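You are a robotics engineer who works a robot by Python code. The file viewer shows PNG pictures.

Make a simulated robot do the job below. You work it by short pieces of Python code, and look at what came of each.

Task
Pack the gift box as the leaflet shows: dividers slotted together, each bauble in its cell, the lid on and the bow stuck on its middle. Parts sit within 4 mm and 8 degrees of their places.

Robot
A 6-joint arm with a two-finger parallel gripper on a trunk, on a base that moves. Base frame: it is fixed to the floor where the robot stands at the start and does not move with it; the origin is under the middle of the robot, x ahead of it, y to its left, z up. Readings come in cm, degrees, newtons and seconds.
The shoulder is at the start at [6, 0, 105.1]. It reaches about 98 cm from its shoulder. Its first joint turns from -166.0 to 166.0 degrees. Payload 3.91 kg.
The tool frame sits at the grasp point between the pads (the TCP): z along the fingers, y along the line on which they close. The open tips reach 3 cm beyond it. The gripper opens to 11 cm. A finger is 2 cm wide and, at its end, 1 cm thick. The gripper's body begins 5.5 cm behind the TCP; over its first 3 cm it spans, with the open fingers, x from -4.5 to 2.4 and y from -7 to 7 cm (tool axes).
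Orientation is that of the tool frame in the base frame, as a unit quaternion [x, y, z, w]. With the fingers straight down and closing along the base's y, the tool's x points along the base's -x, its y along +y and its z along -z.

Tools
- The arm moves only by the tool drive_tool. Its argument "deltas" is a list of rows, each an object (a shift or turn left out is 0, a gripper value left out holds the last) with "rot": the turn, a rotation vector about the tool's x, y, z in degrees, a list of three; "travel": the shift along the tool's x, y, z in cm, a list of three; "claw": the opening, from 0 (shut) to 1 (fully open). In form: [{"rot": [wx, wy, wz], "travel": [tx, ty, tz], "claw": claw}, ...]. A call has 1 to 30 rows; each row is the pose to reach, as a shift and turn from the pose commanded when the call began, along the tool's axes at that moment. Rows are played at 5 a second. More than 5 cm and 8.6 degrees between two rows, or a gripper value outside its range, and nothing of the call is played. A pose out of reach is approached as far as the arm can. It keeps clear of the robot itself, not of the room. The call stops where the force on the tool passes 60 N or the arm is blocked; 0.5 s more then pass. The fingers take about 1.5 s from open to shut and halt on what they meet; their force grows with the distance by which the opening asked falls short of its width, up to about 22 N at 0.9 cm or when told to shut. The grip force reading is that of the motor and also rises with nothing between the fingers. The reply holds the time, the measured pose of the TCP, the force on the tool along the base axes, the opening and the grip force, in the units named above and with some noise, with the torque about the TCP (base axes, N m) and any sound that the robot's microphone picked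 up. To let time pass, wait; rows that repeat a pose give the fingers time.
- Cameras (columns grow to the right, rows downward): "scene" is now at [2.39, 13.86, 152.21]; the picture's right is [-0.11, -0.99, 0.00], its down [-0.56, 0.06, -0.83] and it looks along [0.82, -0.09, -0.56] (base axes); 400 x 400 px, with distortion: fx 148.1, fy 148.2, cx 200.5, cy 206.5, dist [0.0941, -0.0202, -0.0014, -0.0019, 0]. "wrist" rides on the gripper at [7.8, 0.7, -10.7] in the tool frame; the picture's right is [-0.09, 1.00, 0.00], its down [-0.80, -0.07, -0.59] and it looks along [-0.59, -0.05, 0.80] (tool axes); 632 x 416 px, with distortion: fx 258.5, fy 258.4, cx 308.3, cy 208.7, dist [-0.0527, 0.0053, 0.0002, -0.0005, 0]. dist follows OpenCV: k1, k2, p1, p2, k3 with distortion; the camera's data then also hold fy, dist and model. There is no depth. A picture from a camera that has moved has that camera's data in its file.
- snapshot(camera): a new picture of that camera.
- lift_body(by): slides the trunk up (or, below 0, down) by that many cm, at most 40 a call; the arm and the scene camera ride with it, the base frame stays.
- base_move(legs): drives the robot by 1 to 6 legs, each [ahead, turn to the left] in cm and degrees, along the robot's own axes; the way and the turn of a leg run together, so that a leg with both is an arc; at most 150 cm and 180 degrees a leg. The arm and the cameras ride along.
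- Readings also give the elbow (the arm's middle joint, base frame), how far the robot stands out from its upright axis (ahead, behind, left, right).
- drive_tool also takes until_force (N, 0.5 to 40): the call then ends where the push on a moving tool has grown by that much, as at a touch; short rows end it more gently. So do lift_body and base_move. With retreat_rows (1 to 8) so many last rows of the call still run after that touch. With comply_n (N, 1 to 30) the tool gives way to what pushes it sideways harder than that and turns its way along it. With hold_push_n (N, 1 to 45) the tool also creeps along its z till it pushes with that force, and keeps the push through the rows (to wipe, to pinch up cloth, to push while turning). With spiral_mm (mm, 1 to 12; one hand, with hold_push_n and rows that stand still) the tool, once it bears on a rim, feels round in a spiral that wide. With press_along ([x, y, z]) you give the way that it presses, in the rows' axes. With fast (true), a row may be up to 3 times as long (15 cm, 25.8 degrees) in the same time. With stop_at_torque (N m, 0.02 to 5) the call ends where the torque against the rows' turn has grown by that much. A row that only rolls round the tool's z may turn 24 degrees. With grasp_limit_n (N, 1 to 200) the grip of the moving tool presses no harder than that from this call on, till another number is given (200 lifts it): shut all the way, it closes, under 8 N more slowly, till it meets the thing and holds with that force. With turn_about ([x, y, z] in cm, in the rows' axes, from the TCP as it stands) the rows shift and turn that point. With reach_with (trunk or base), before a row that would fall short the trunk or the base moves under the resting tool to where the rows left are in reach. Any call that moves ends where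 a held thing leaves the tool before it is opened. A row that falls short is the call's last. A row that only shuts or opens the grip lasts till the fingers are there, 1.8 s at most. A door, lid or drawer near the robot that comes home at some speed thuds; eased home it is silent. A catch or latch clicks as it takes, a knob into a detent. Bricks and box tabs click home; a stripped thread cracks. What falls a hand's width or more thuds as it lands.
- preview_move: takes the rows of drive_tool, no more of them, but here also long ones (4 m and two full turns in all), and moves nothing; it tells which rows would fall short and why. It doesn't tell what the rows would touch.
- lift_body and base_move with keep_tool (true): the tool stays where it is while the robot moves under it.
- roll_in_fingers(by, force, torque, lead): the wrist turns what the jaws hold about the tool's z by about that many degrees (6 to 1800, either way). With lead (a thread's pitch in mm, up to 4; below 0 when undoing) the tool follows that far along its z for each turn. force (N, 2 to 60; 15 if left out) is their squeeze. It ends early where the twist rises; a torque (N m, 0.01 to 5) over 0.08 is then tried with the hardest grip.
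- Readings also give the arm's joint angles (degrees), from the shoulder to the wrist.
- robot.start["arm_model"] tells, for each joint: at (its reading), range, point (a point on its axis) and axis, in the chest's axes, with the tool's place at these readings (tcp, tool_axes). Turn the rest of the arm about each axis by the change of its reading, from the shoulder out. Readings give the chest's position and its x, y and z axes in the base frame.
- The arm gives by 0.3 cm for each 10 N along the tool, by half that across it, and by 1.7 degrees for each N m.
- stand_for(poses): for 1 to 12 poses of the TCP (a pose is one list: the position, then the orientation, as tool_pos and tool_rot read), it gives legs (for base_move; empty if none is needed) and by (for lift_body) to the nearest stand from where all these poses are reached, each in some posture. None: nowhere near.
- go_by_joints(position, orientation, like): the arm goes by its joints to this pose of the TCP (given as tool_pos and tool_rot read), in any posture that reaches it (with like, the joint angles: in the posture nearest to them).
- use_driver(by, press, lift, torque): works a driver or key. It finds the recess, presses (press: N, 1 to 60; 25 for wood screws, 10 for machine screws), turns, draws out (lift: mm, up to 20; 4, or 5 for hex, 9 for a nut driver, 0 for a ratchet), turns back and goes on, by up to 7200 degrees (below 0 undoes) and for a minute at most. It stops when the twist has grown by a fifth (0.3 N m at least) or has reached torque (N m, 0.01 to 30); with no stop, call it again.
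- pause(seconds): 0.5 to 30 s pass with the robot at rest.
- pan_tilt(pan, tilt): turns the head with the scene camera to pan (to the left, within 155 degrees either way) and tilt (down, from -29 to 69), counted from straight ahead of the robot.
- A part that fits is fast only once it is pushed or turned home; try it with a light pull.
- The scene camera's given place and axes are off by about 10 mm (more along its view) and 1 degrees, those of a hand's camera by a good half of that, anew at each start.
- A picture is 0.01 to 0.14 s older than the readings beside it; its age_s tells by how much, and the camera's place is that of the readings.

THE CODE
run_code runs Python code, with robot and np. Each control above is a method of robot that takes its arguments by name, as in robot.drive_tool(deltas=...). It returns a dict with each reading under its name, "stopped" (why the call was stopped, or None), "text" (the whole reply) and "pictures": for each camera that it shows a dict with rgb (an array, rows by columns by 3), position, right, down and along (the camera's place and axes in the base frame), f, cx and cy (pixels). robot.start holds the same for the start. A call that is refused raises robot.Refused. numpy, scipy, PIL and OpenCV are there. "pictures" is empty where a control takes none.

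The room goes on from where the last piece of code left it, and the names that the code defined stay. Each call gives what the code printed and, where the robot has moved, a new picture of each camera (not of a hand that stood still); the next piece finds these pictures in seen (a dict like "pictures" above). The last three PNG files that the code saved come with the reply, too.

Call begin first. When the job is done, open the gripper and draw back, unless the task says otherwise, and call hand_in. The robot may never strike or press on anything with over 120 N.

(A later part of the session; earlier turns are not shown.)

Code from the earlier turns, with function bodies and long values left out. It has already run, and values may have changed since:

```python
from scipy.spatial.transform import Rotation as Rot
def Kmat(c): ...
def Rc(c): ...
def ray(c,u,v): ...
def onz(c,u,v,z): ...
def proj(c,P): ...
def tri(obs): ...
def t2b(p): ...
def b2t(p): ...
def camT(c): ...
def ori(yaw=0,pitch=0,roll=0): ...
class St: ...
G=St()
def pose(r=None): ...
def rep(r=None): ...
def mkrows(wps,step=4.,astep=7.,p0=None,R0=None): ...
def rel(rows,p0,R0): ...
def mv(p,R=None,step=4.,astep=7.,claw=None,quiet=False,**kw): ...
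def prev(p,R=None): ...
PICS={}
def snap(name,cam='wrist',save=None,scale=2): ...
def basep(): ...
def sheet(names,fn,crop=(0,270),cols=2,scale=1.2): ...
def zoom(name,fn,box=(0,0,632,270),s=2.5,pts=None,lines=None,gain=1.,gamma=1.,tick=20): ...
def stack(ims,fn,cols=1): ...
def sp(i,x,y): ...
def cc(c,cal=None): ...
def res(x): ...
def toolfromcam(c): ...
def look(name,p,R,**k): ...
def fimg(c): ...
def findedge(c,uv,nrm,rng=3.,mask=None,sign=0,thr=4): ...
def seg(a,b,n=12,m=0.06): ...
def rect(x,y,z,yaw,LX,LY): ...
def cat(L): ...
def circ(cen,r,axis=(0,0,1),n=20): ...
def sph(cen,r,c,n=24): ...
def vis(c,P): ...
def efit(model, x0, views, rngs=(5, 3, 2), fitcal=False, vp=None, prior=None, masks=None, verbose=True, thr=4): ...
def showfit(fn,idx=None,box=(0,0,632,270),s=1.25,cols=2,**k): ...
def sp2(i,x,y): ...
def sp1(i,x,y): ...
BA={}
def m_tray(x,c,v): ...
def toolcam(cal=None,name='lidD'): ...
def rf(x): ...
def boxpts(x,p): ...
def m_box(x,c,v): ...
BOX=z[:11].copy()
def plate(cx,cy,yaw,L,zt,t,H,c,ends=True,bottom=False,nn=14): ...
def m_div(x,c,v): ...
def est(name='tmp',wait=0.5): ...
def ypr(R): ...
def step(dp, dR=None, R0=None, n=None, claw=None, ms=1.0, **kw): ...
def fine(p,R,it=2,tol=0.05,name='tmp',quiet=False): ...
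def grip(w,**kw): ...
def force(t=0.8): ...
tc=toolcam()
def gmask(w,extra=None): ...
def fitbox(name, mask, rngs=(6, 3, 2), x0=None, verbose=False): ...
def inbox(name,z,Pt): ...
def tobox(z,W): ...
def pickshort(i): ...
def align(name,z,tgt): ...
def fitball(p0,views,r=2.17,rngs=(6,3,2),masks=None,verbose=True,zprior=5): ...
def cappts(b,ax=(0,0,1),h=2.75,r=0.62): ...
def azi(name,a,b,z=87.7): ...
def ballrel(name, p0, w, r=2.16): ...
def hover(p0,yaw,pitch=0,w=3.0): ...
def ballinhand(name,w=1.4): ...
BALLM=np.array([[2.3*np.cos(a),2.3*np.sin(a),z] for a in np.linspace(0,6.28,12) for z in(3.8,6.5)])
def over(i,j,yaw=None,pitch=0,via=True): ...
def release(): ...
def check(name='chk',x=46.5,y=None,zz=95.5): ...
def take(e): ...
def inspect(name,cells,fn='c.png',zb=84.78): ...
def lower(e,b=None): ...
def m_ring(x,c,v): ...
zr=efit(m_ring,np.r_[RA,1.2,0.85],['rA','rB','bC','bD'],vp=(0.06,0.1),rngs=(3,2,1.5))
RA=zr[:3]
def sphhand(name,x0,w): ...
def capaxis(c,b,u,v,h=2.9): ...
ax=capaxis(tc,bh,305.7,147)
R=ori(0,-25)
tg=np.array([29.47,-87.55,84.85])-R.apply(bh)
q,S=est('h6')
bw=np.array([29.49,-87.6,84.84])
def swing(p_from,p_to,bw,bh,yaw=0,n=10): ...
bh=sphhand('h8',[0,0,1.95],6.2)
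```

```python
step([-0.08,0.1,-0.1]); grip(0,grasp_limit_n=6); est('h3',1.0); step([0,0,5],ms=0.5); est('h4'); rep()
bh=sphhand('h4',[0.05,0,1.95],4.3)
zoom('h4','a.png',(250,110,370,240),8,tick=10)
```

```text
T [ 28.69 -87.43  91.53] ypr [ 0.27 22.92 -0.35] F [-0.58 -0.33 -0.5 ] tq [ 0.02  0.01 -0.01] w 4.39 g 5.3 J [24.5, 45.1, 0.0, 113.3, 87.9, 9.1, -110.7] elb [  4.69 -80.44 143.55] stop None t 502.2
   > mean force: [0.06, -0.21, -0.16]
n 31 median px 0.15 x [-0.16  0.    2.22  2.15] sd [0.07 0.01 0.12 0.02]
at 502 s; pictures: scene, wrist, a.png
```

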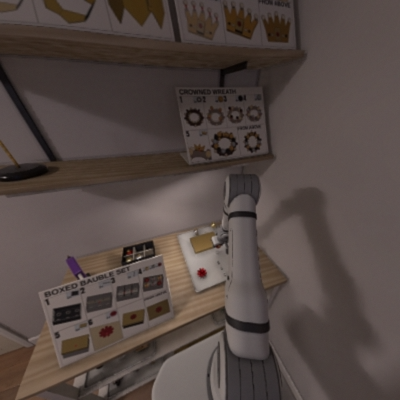

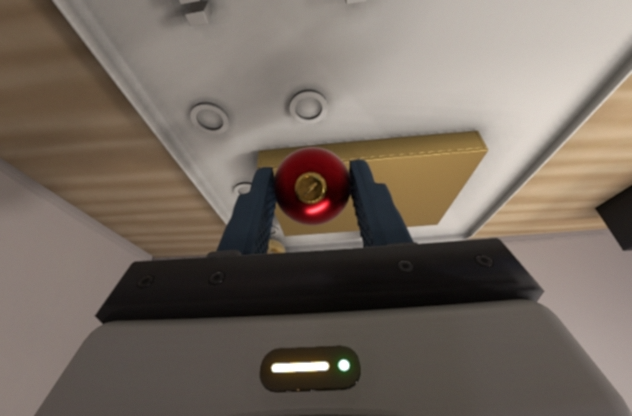

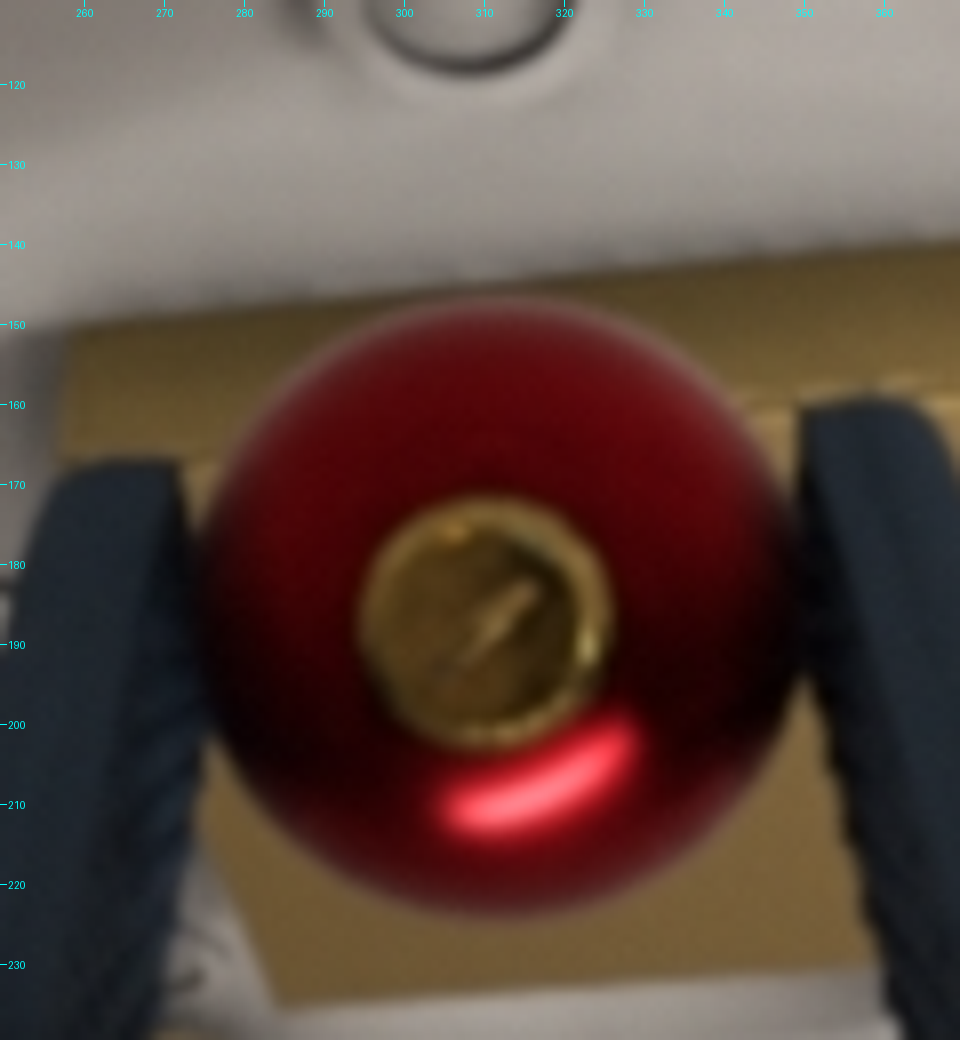

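```python
bh=np.array([-0.08,0,2.1]); b0=sphhand('h4',bh,4.3)
ax=capaxis(tc,b0,310.0,187.6); print(ax)
R=ori(0,-29); a=R.apply(ax); v=np.cross(a,[0,0,1]); R=Rot.from_rotvec(v/np.linalg.norm(v)*np.arcsin(np.linalg.norm(v)))*R; print(ypr(R),R.apply(ax))
tg=np.array([29.47,-87.53,84.85])-R.apply(bh)
mv(tg+[0,0,6],R,astep=3); fine(tg+[0,0,1.2],R,it=2,name='h5')
step([0,0,-1.6],ms=0.08,until_force=1.8);rep(); q,S=est('h6'); print(q+S.apply(bh),force())
G.last=robot.drive_tool(deltas=[dict(claw=w/11) for w in(4.7,5,5.4,5.8,6.2)]); est('h7')
step([0,0,9],ms=1); look('h9',[36,-87.5,95],ori(0,0))
stack([zoom(n,None,(250,110,370,240),6,tick=10) for n in('h6','h7')],'a.png',2)
ZB=84.85; b=ballrel('h9',[29.5,-87.55],6.2)
zoom('h9','b.png',(250,10,370,110),8,tick=10,pts=proj(cc('h9'),np.vstack([sph(b,2.17,cc('h9'))[0],cappts(b,h=2.85,r=.68)[:16]])))
```

```text
n 31 median px 0.15 x [-0.17 -0.    2.24  2.16] sd [0.07 0.01 0.12 0.02]
[ 0.5   0.   -0.86]
[  0.06 -30.27   0.12] [ 0. -0.  1.]
T [ 30.27 -87.53  92.65] ypr [  0.07 -30.44   0.26] F [ 0.28 -0.3  -0.1 ] tq [ 0.   -0.01  0.  ] w 4.39 g 5.1 J [17.5, 62.8, 0.0, 70.0, -8.7, 76.7, -13.0] elb [ 12.56 -78.53 132.79] stop None t 506.3
   > joints allow a turn about the tool's z of: [180.0, -160.0]
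fine err [-0.01 -0.04 -0.02] [-0.05 -0.1  -0.37]
T [ 30.31 -87.53  86.55] ypr [  0.57 -30.53   0.17] F [-0.19 -0.11  1.8 ] tq [-0.01  0.02 -0.01] w 4.39 g 4.8 J [17.5, 69.5, 0.0, 66.9, -9.1, 73.1, -12.8] elb [ 13.73 -79.   128.57] stop stopped in row 20: the force on the tool changed by as much as was asked; the commanded pose now lies on the row's line, as far along as the tool got t 514.4
   > joints allow a turn about the tool's z of: [180.0, -160.0]
   > stopped in row 20: the force on the tool changed by as much as was asked; the commanded pose now lies on the row's line, as far along as the tool got
[ 29.26 -87.59  84.6 ] [-0.16 -0.26  1.01]
T [ 35.93 -87.42  95.04] ypr [-0.25  0.22 -0.07] F [ 1.11  0.22 -0.3 ] tq [-0.04 -0.03 -0.02] w 6.19 g 0.2 J [18.7, 52.1, 0.0, 83.8, 0.0, 44.0, -18.2] elb [  8.89 -78.38 139.54] stop None t 521.2
   > joints allow a turn about the tool's z of: [190.0, -150.0]
n 37 median px 0.28 x [ 29.52 -87.47  84.85   2.13] sd [0.01 0.01 0.03 0.01]
at 522 s; pictures: scene, wrist, a.png, b.png
```

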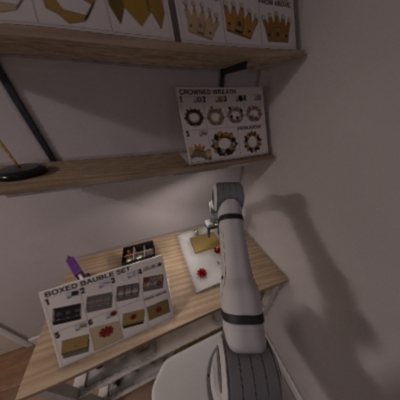

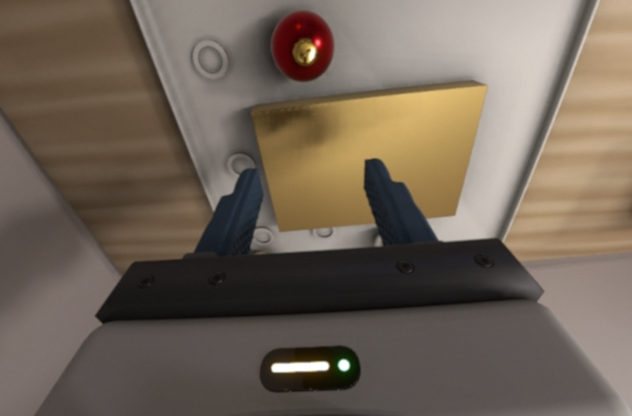

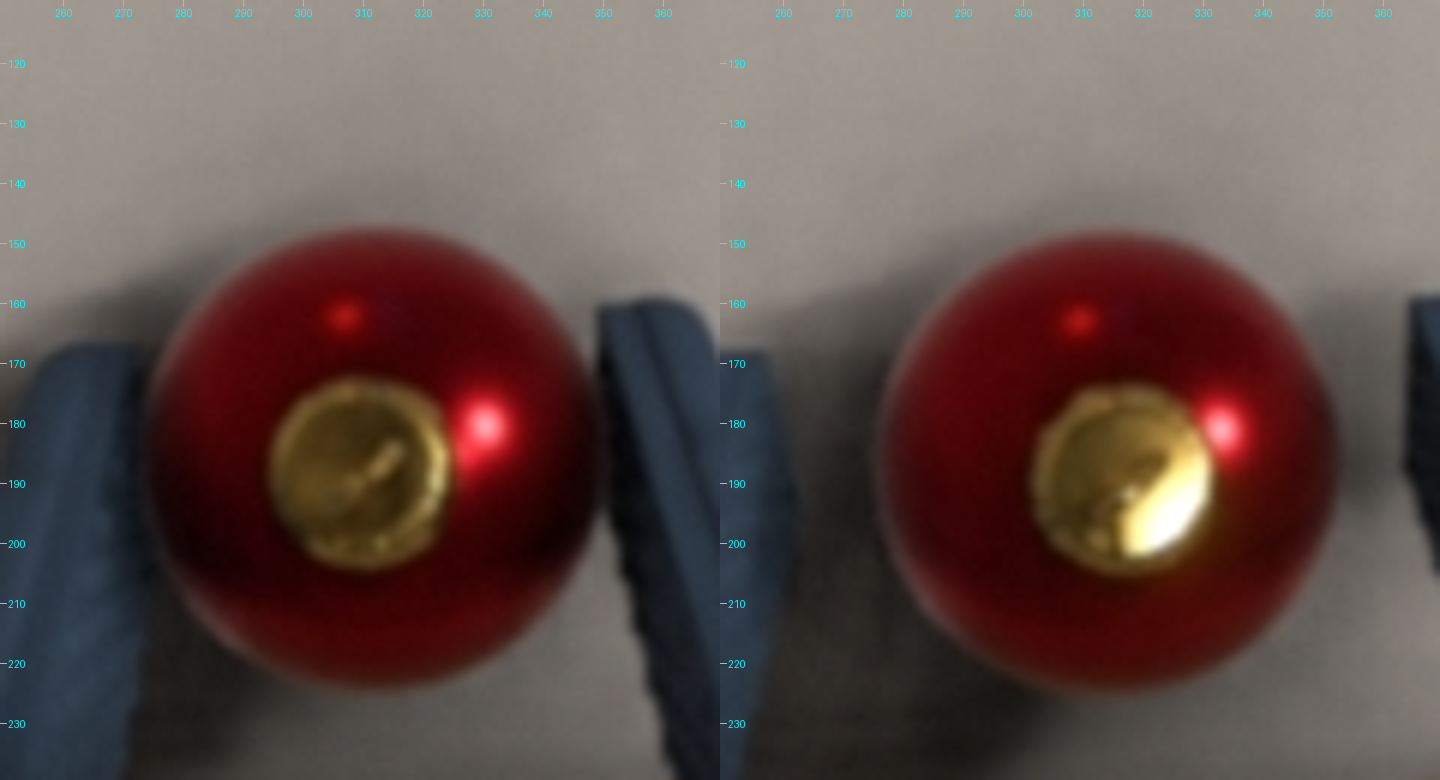

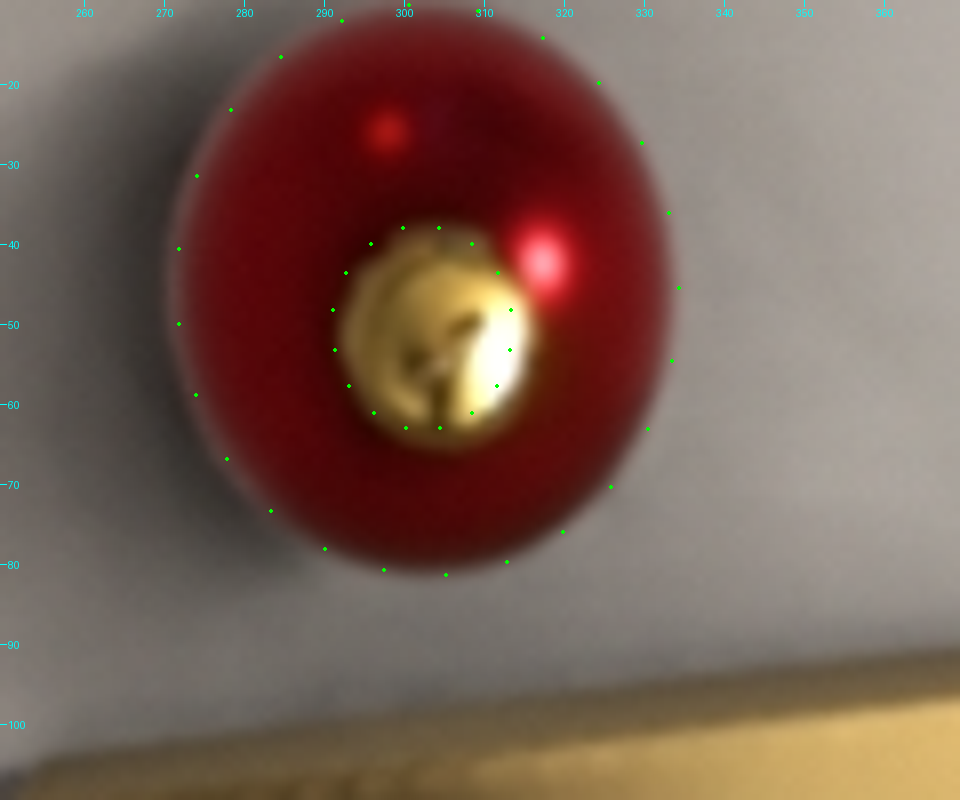

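```python
ZB=84.8
e=hover(b,37,pitch=-3.5)
bb=fitball(b,['h9','h1','h7'],masks={'h9':gmask(6.2),'h7':gmask(6.2),'h1':gmask(3.0)},rngs=(3,2,2))
```

```text
n 31 median px 0.18 x [ 29.5  -87.42  84.8    2.14] sd [0.02 0.01 0.03 0.01]
ball [ 29.5  -87.42  84.8 ] err [ 0.04  0.13 -0.06]
n 31 median px 0.16 x [ 29.38 -87.41  84.8    2.12] sd [0.02 0.01 0.03 0.01]
ball [ 29.38 -87.41  84.8 ] to go [-0.01 -0.   -2.05] [36.84 -3.77  0.13]
n 84 median px 0.31 x [ 29.37 -87.46  84.89   2.12] sd [0.04 0.04 0.16 0.02]
at 529 s; pictures: scene, wrist, a.png
```

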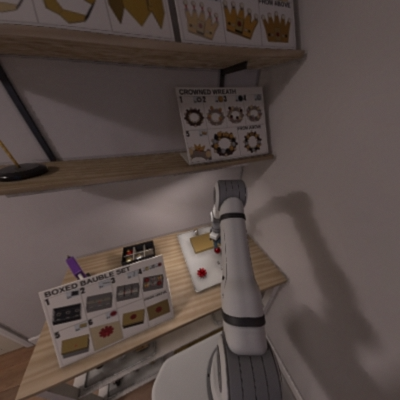

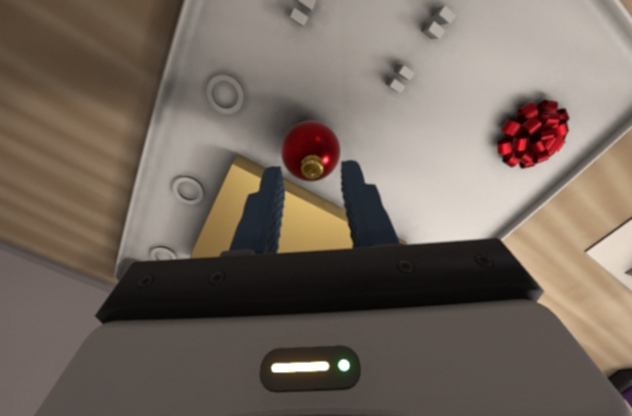

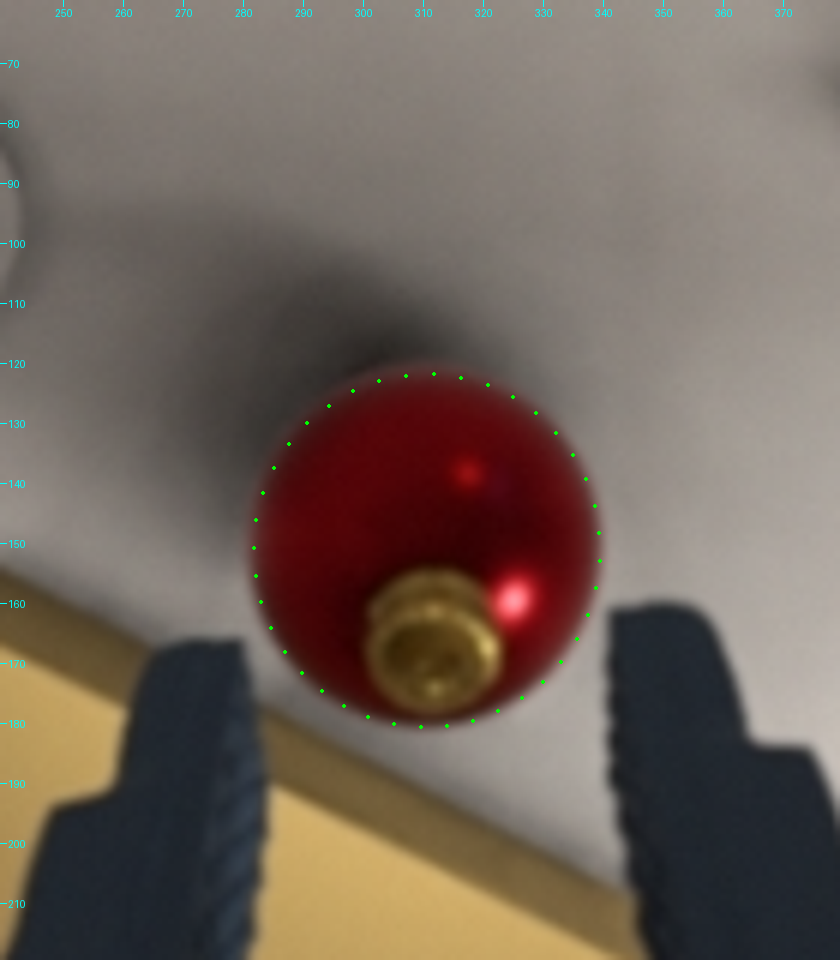

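```python
if take(e+[0,0.03,0]): e=over(-1,-1)
ZB=84.6
```

```text
T [ 29.74 -87.17  90.08] ypr [36.92 -3.6  -0.12] F [-0.53  0.47  0.3 ] tq [-0.02 -0.02  0.01] w 3.12 g 0.0 J [19.3, 52.0, 0.0, 95.2, -5.5, 34.9, -51.5] elb [  8.63 -78.88 139.32] stop None t 530.8
   > joints allow a turn about the tool's z of: [220.0, -120.0]
w 1.36 g 5.8 in hand [0.09 0.   5.15]
n 95 median px 0.21 x [ 43.61 -39.45  -0.98   0.09] sd [0.02 0.01 0.11 0.02]
in hand [ 0.15 -0.03  5.14] in box [-2.94 -5.56 91.27] cell [-2.9  -5.81] w 1.36
at 543 s; pictures: scene, wrist, b.png, a.png
```

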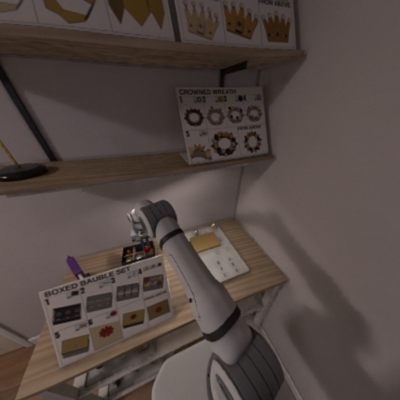

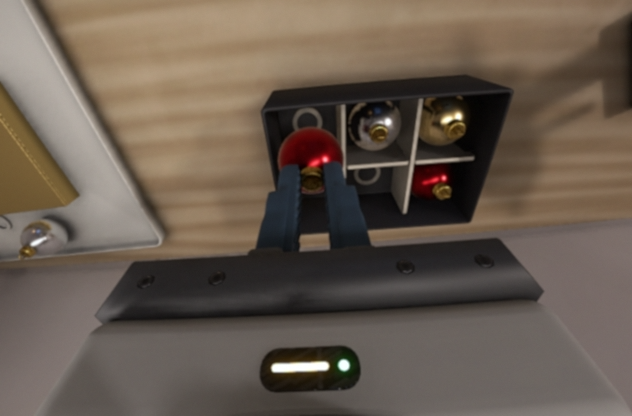

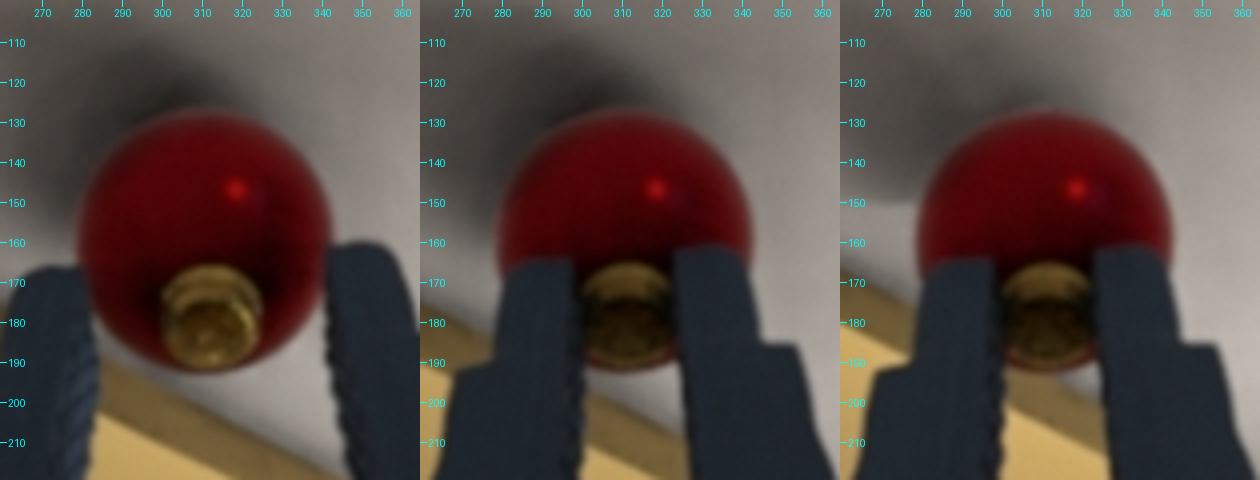

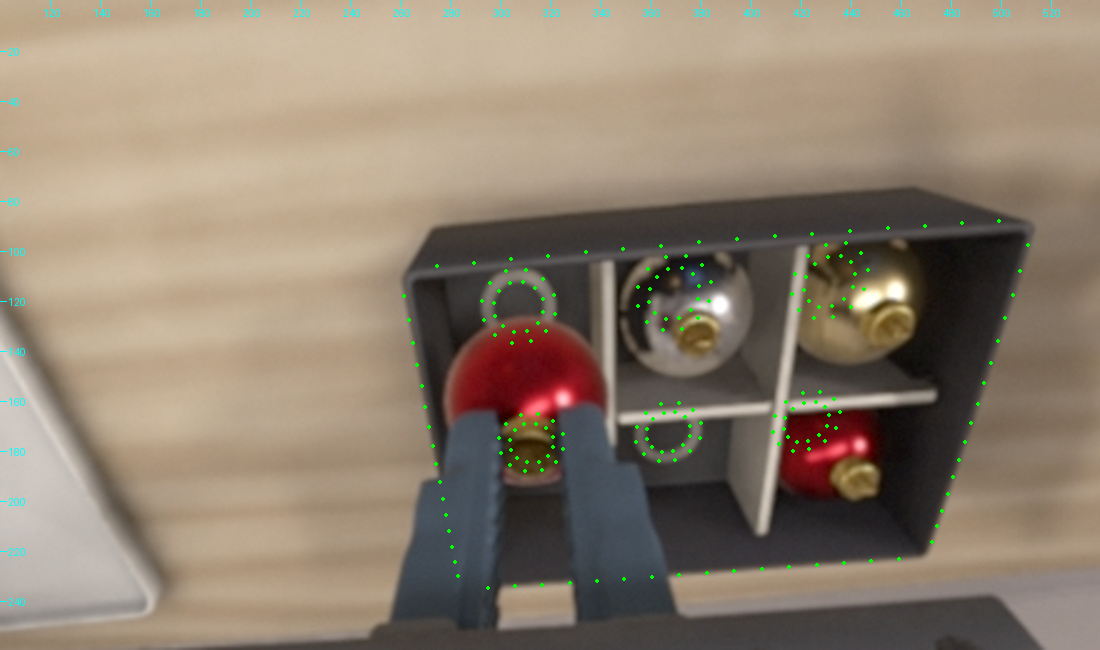

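```python
FILLED={(-1,1),(-1,0),(1,1)}
def m_box(x,c,v):
    X,Y,yaw,zt,LX,LY,zr,px,py,ro,ri=x[:11]
    Cn=rect(X,Y,zt,yaw,LX,LY);L=[];sg=[]
    for i in range(4):
        a,b=Cn[i],Cn[(i+1)%4];n=(a+b)/2-[X,Y,zt]
        L.append(seg(a,b,24));sg+=[0 if n@(c['position']-a)<0 else 9]*24
    for i in(-1,1):
        for j in(-1,0,1):
            if (i,j) in FILLED: continue
            p=boxpts(x,[i*px/2,j*py,zr]);L.append(circ(p,ro,n=12));sg+=[0]*12;L.append(circ(p,ri,n=12));sg+=[0]*12
    return (*cat(L),np.array(sg))
G.z=fitbox('p0',gmask(1.4,BALLM),verbose=True)
ok=lower(e,np.array([0.07,0,5.2])); print(ok)
```

```text
n 71 median px 0.09 x [ 43.62 -39.45  -1.06   0.09] sd [0.02 0.01 0.11 0.02]
T [ 40.65 -45.4   90.64] ypr [-1.08  0.05 -0.25] F [-0.61 -0.2   0.5 ] tq [ 0.01  0.03 -0.03] w 1.36 g 5.5 J [-19.1, 62.9, 0.0, 68.4, -0.3, 48.7, 20.6] elb [ 11.92 -55.16 132.81] stop None t 547.1
   > joints allow a turn about the tool's z of: [150.0, -190.0]
n 20 median px 0.46 x [ 43.55 -39.3   -0.96   0.17] sd [0.05 0.02 0.25 0.03]
in box [-2.88 -6.31 85.26] [-0.15 -0.12 -0.06]
False
at 548 s; pictures: scene, wrist
```

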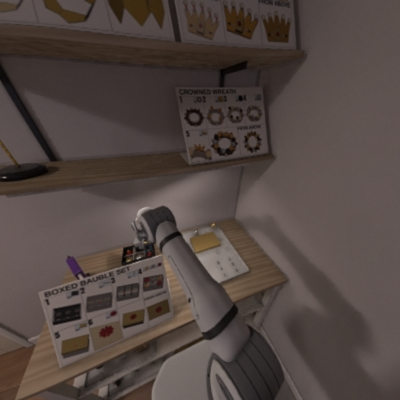

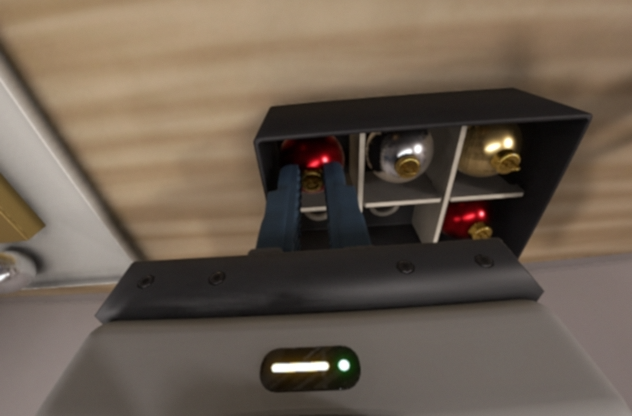

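```python
def m_box(x,c,v,div=True):
    X,Y,yaw,zt,LX,LY,zr,px,py,ro,ri=x[:11]
    Cn=rect(X,Y,zt,yaw,LX,LY);Cb=Cn-[0,0,6.36];L=[];sg=[];face=[]
    for i in range(4):
        a,b=Cn[i],Cn[(i+1)%4];n=(a+b)/2-[X,Y,zt];n/=np.linalg.norm(n);f=n@(c['position']-a);face.append(f>0)
        L.append(seg(a,b,24));sg+=[0 if f<0 else 9]*24
        L.append(seg(Cb[i],Cb[(i+1)%4],16));sg+=[0 if f>1.5 else 9]*16
    for i in range(4):
        L.append(seg(Cn[i],Cb[i],10,.1));sg+=[0 if face[i]!=face[i-1] else 9]*10
    if div:
        zd=zt-1.62
        for s in(-.17,.17):
            L.append(seg(boxpts(x,[s+.02,-8,zd]),boxpts(x,[s+.02,8,zd]),14));sg+=[0]*14
            for y in(-2.92,2.92): L.append(seg(boxpts(x,[-4,y+s,zd]),boxpts(x,[5,y+s,zd]),8));sg+=[0]*8
    for i in(-1,1):
        for j in(-1,0,1):
            if (i,j) in FILLED: continue
            p=boxpts(x,[i*px/2,j*py,zr]);L.append(circ(p,ro,n=12));sg+=[0]*12;L.append(circ(p,ri,n=12));sg+=[0]*12
    return (*cat(L),np.array(sg))
b=np.array([0.07,0,5.2])
z=fitbox('p1',gmask(1.4,BALLM),rngs=(4,3,2),verbose=True); print(inbox('p1',z,b), est()[0])
showfit('a.png',box=(220,60,620,260),s=3.5,cols=1,gamma=.7)
```

```text
n 104 median px 0.29 x [ 43.73 -39.49  -1.33  -0.16] sd [0.01 0.01 0.08 0.01]
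[-3.02 -6.15 85.59] [ 40.65 -45.49  90.62]
at 549 s; pictures: scene, wrist, a.png
```

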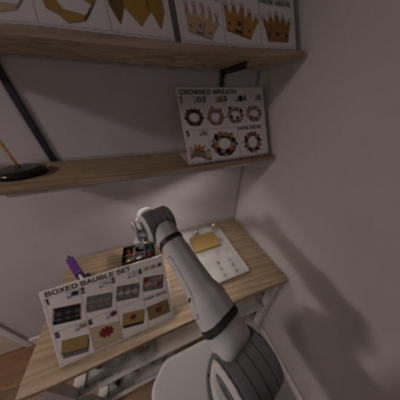

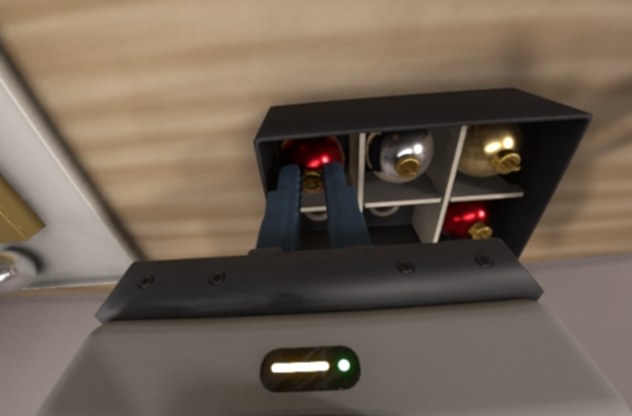

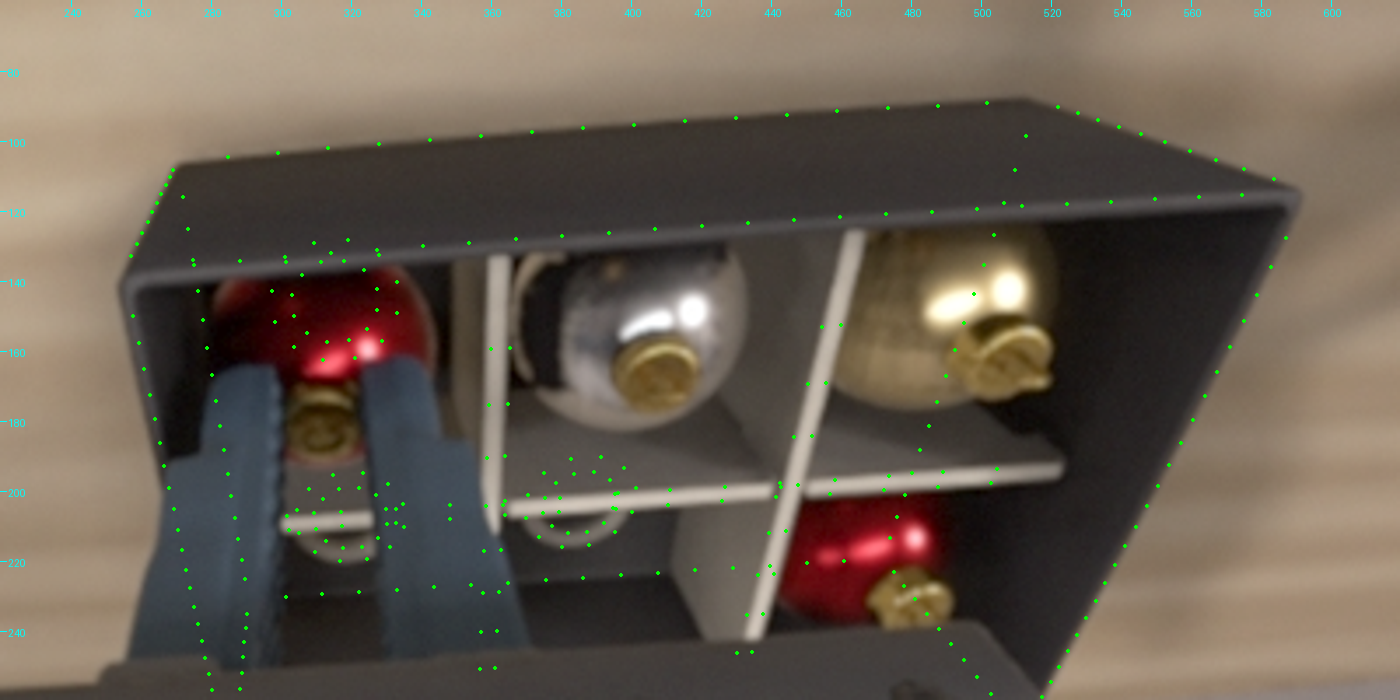

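```python
step([0.06,0.33,0]); est('p1'); z=fitbox('p1',gmask(1.4,BALLM),rngs=(4,3,2),verbose=True); e=inbox('p1',z,b); print(e)
step([0.5*(G.cell[0]-e[0]),G.cell[1]-e[1],0]); step([0,0,-1.0],ms=0.06,until_force=1.8); rep()
q,S=est('p1'); z=fitbox('p1',gmask(1.4,BALLM),rngs=(4,3,2),verbose=True); e=inbox('p1',z,b); print(e,force(),q+S.apply(b))
```

```text
n 98 median px 0.3 x [ 43.71 -39.28  -1.37  -0.24] sd [0.01 0.01 0.08 0.01]
[-3.   -5.84 85.64]
T [ 40.88 -45.05  90.17] ypr [-1.08  0.05 -0.25] F [ 0.03 -0.86  1.2 ] tq [ 0.02 -0.01  0.  ] w 1.36 g 5.8 J [-19.3, 63.8, 0.0, 67.2, -0.3, 48.9, 20.8] elb [ 12.24 -55.07 131.99] stop stopped in row 11: the force on the tool changed by as much as was asked; the commanded pose now lies on the row's line, as far along as the tool got t 553.0
   > joints allow a turn about the tool's z of: [150.0, -190.0]
   > stopped in row 11: the force on the tool changed by as much as was asked; the commanded pose now lies on the row's line, as far along as the tool got
n 99 median px 0.22 x [ 43.83 -39.36  -1.49  -0.17] sd [0.01 0.01 0.08 0.01]
[-2.84 -5.79 85.12] [-0.09  0.1   1.05] [ 40.83 -45.08  84.96]
at 554 s; pictures: scene, wrist
```

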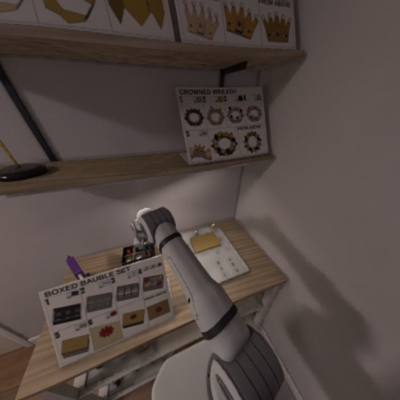

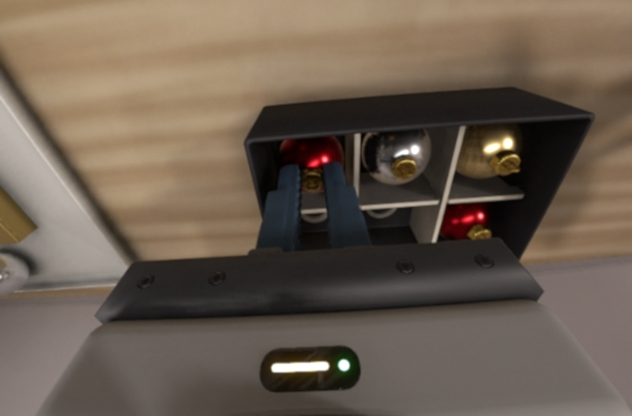

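```python
step([-0.11,0,0.03]); step([0,0,-0.4],ms=0.05,until_force=1.8); rep()
q,S=est('p1'); z=fitbox('p1',gmask(1.4,BALLM),rngs=(4,3,2),verbose=True); e=inbox('p1',z,b); print(e,force(),q+S.apply(b))
release(); FILLED.add((-1,-1)); check(y=-41,x=45.5); inspect('chk',FILLED)
```

```text
T [ 40.69 -45.03  90.12] ypr [-1.08  0.05 -0.25] F [-0.75  0.86  1.2 ] tq [ 0.01  0.01 -0.01] w 1.36 g 5.8 J [-19.4, 63.7, 0.0, 67.5, -0.3, 48.7, 20.9] elb [ 12.03 -54.96 132.19] stop stopped in row 4: the force on the tool changed by as much as was asked; the commanded pose now lies on the row's line, as far along as the tool got t 556.0
   > joints allow a turn about the tool's z of: [150.0, -190.0]
   > stopped in row 4: the force on the tool changed by as much as was asked; the commanded pose now lies on the row's line, as far along as the tool got
n 97 median px 0.24 x [ 43.7  -39.3   -1.33  -0.12] sd [0.01 0.01 0.08 0.01]
[-2.96 -5.77 85.11] [ 0.09 -1.01  0.95] [ 40.61 -45.02  84.96]
n 184 median px 0.15 x [ 43.61 -39.44  -1.21   0.13] sd [0.01 0.01 0.06 0.01]
at 565 s; pictures: scene, wrist, c.png
```

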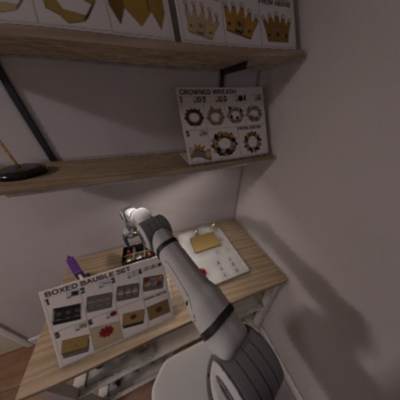

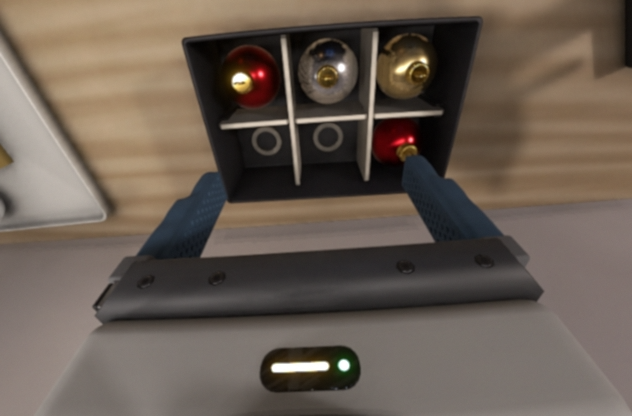

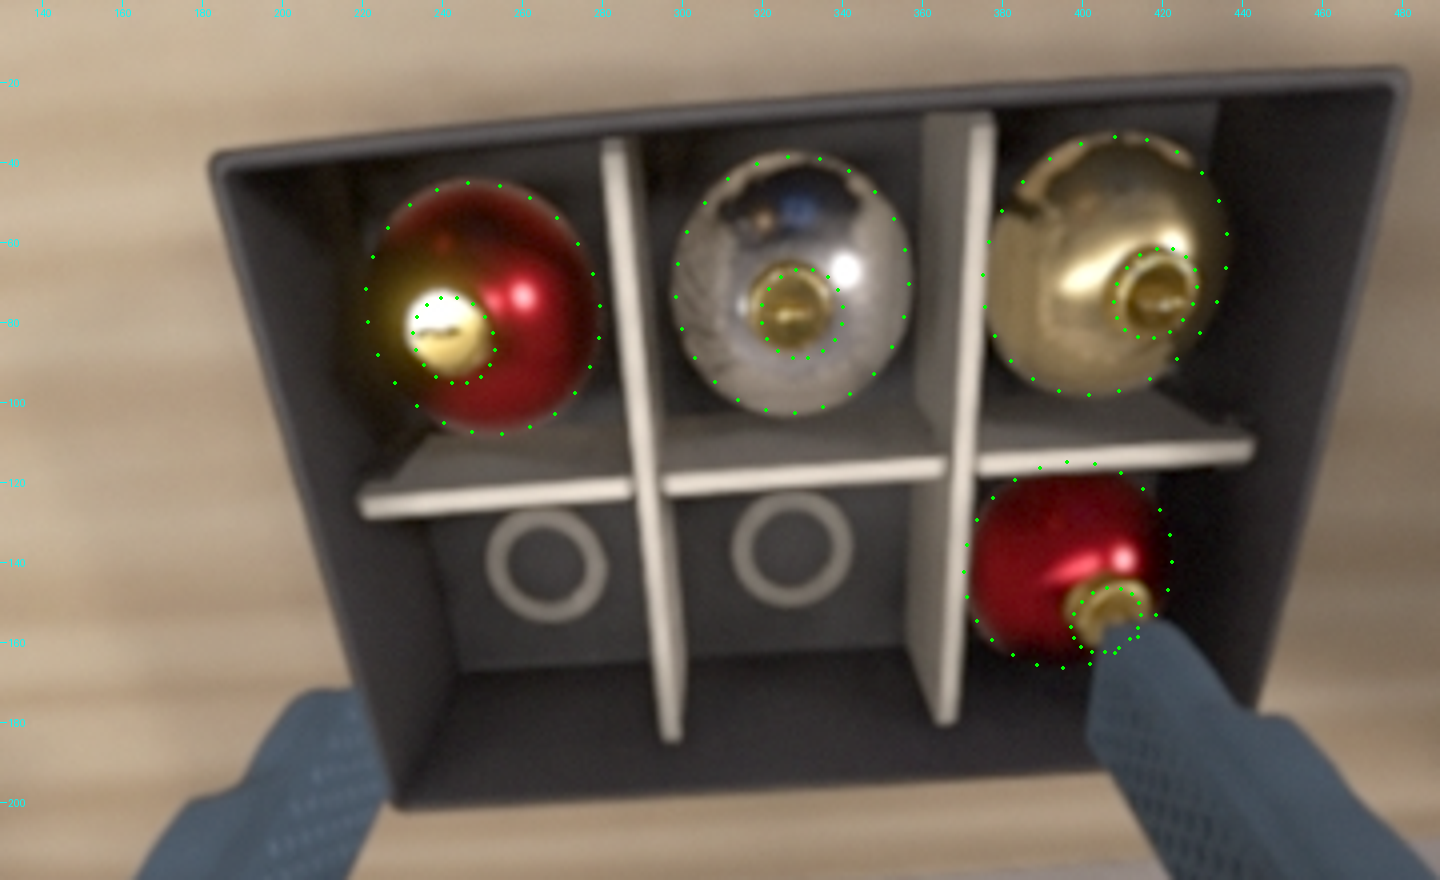

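```python
def hover(p0,yaw,pitch=15,w=3.0):
    R=ori(yaw,pitch); G.bt=np.array([0,0,3.])+R.inv().apply([0,0,-2.25]); G.pitch=pitch; off=R.apply(G.bt); tg=np.r_[p0[:2],ZB]-off
    grip(w); mv(tg+[0,0,5.5],R,quiet=True); mv(tg+[0,0,2.5],R,quiet=True); est('h0')
    b=ballrel('h0',p0,w); p,S=toolfromcam(PICS['h0']); e=b-off+[0,0,2.5]-p
    print('ball',b,'err',e); step(e,np.degrees((R*S.inv()).as_rotvec()))
    est('h1'); b=ballrel('h1',b,w); p,S=toolfromcam(PICS['h1']); e=b-off-p; print('ball',b,'to go',e,ypr(S)); rep()
    showfit('a.png',box=(240,60,380,220),s=6,cols=1,tick=10)
    return e
def ballinhand(name,w=1.4):
    c=PICS[name];p,S=toolfromcam(c)
    def m(x,c,v): return sph(p+S.apply(x[:3]),x[3],c,48)
    z=efit(m,np.r_[G.bt,2.14],[name],rngs=(4,2,2),prior=np.array([1,1,0.03,0.03]),masks={name:gmask(w)},verbose=False)
    return z[:3]
def over(i,j,yaw=None,via=True):
    G.cell=np.array([i*2.905,j*5.81]); R=ori(BOX[2] if yaw is None else yaw,G.pitch); G.R=R
    q,S=pose(); 
    if q[2]<97: step([0,0,98-q[2]],ms=1.2)
    if via: mv([44,-62,98],R,step=2.5,quiet=True)
    tg=boxpts(BOX,[*G.cell,91.3])-R.apply(G.bt)
    mv(tg+[0,0,1.5],R,step=2.5,quiet=True); mv(tg,R,quiet=True); est('p0')
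    G.b=ballinhand('p0'); z=fitbox('p0',gmask(1.4,BALLM+G.bt-[0,0,5.15]),verbose=True); e=inbox('p0',z,G.b); print('in hand',G.b,G.bt,'in box',e,'cell',G.cell,'w',G.last['width'])
    G.z=z; showfit('a.png',box=(100,0,540,260),s=2.5,cols=1,gamma=.7)
    return e
mv([44,-62,97],ori(0,10),quiet=True)
look('fD',[54,-79,95],ori(0,12)); look('fE',[53,-94,94.5],ori(0,20))
cD,cE=cc('fD'),cc('fE'); u1=proj(cD,BA['S2']+[0,0,3])[0].astype(int); u2=proj(cE,BA['G2']+[0,0,3])[0].astype(int)
stack([zoom('fD',None,(u1[0]-25,u1[1]-25,u1[0]+25,u1[1]+25),10,tick=10),zoom('fE',None,(u2[0]-25,u2[1]-25,u2[0]+25,u2[1]+25),10,tick=10),zoom('lidD',None,(85,105,135,155),10,tick=10),zoom('bD',None,(525,205,575,255),10,tick=10)],'a.png',2)
```

```text
T [ 53.59 -78.74  95.16] ypr [-0.17 11.81 -0.19] F [ 0.31 -0.08  0.9 ] tq [-0.03 -0.01 -0.01] w 11.0 g 0.1 J [8.9, 69.3, 0.0, 47.3, 2.0, 51.7, -9.5] elb [ 15.2  -73.6  128.47] stop None t 567.7
   > joints allow a turn about the tool's z of: [180.0, -160.0]
T [ 53.07 -94.2   94.43] ypr [-0.28 20.1   0.48] F [-1.14 -0.08 -0.1 ] tq [ 0.01  0.01 -0.05] w 11.0 g 0.1 J [21.2, 72.3, 0.0, 43.6, 10.2, 45.8, -26.7] elb [ 13.25 -81.83 126.81] stop None t 569.7
   > joints allow a turn about the tool's z of: [200.0, -140.0]
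at 570 s; pictures: scene, wrist, a.png
```

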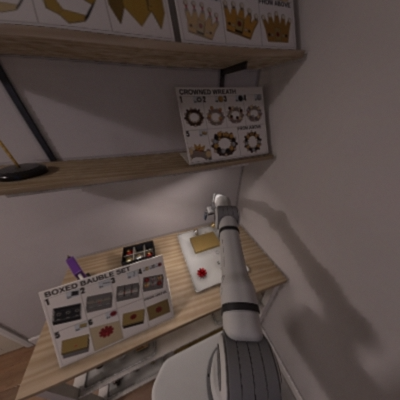

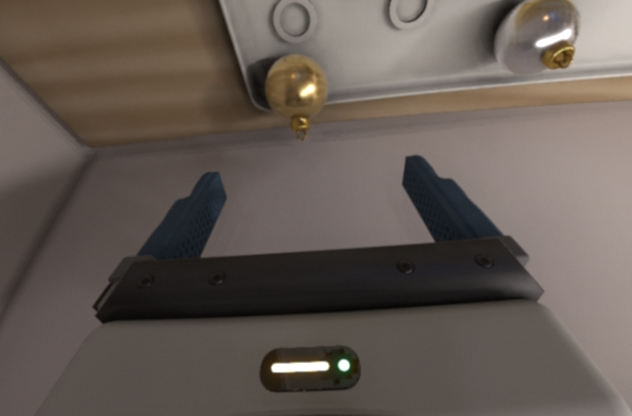

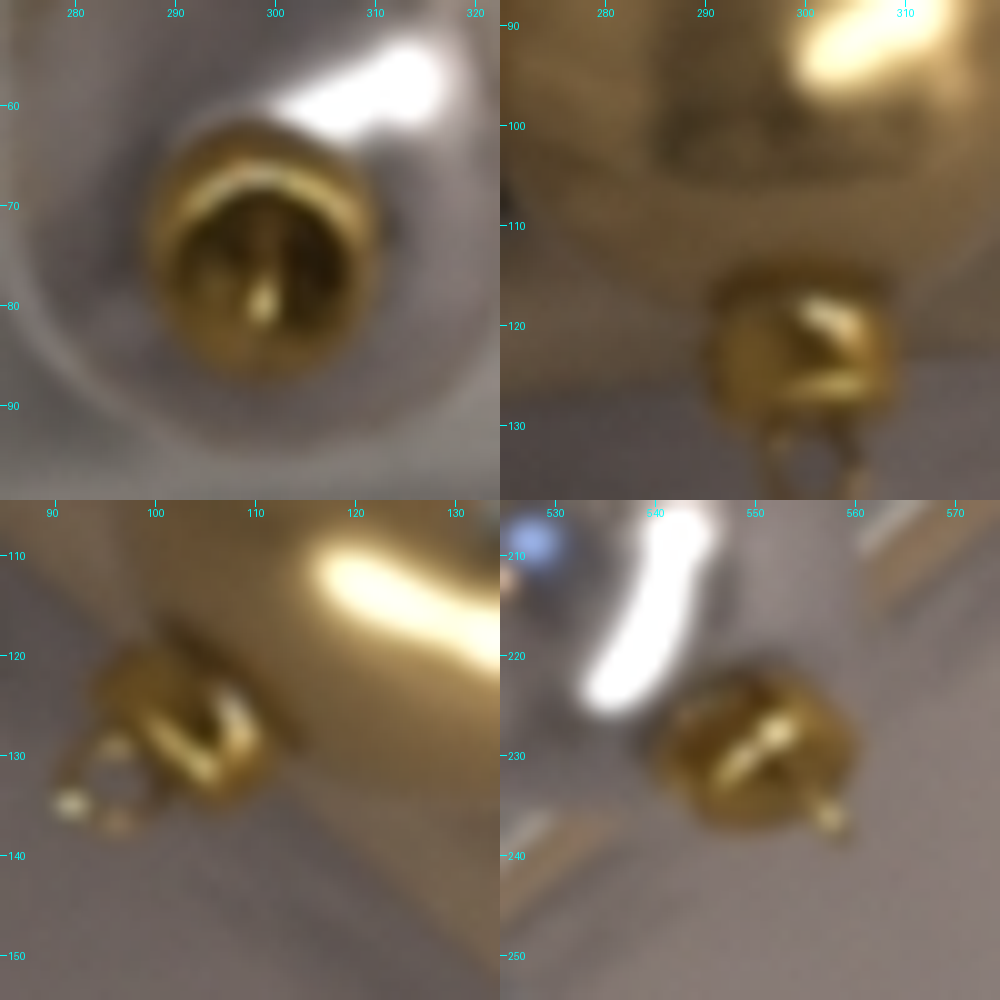

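```python
BA['G2']=fitball(BA['G2'],['fE','fC','lidD','dvB' if False else 'fB'],rngs=(3,2,2))
pc,e=tri([(cc('fE'),299.7,123),(cc('lidD'),103,126.5),(cc('fC'),233,170)]);print(pc,e,pc-BA['G2'])
pl,e=tri([(cc('fE'),301,135),(cc('lidD'),95.5,132.5),(cc('fC'),233.5,178)]);print(pl,e,pl-BA['G2'])
d=pl-BA['G2'];d/=np.linalg.norm(d);print(d,np.degrees(np.arccos(d[2])),np.degrees(np.arctan2(d[1],d[0])))
c=cc('fE');print('table back edge',[onz(c,*uv,82) for uv in[(94,148),(450,115),(630,101)]])
stack([zoom('fE',None,(230,30,380,160),5,tick=10,gamma=.7),zoom('cal1',None,(70,190,170,270),7,tick=10),zoom('cal5',None,(480,180,580,260),7,tick=10),zoom('cal4',None,(20,170,120,250),7,tick=10)],'a.png',2)
```

```text
n 103 median px 0.26 x [ 52.34 -94.71  84.66   2.18] sd [0.12 0.06 0.17 0.02]
[ 53.77 -94.63  86.62] [0.09 0.13 0.05] [1.44 0.08 1.96]
[ 54.26 -94.62  87.2 ] [0.16 0.12 0.11] [1.93 0.09 2.54]
[0.6  0.03 0.8 ] 37.242810361121265 2.711166445333821
table back edge [array([  57.69, -115.8 ,   82.  ]), array([ 57.89, -81.1 ,  82.  ]), array([ 57.6 , -63.77,  82.  ])]
at 570 s; pictures: a.png
```

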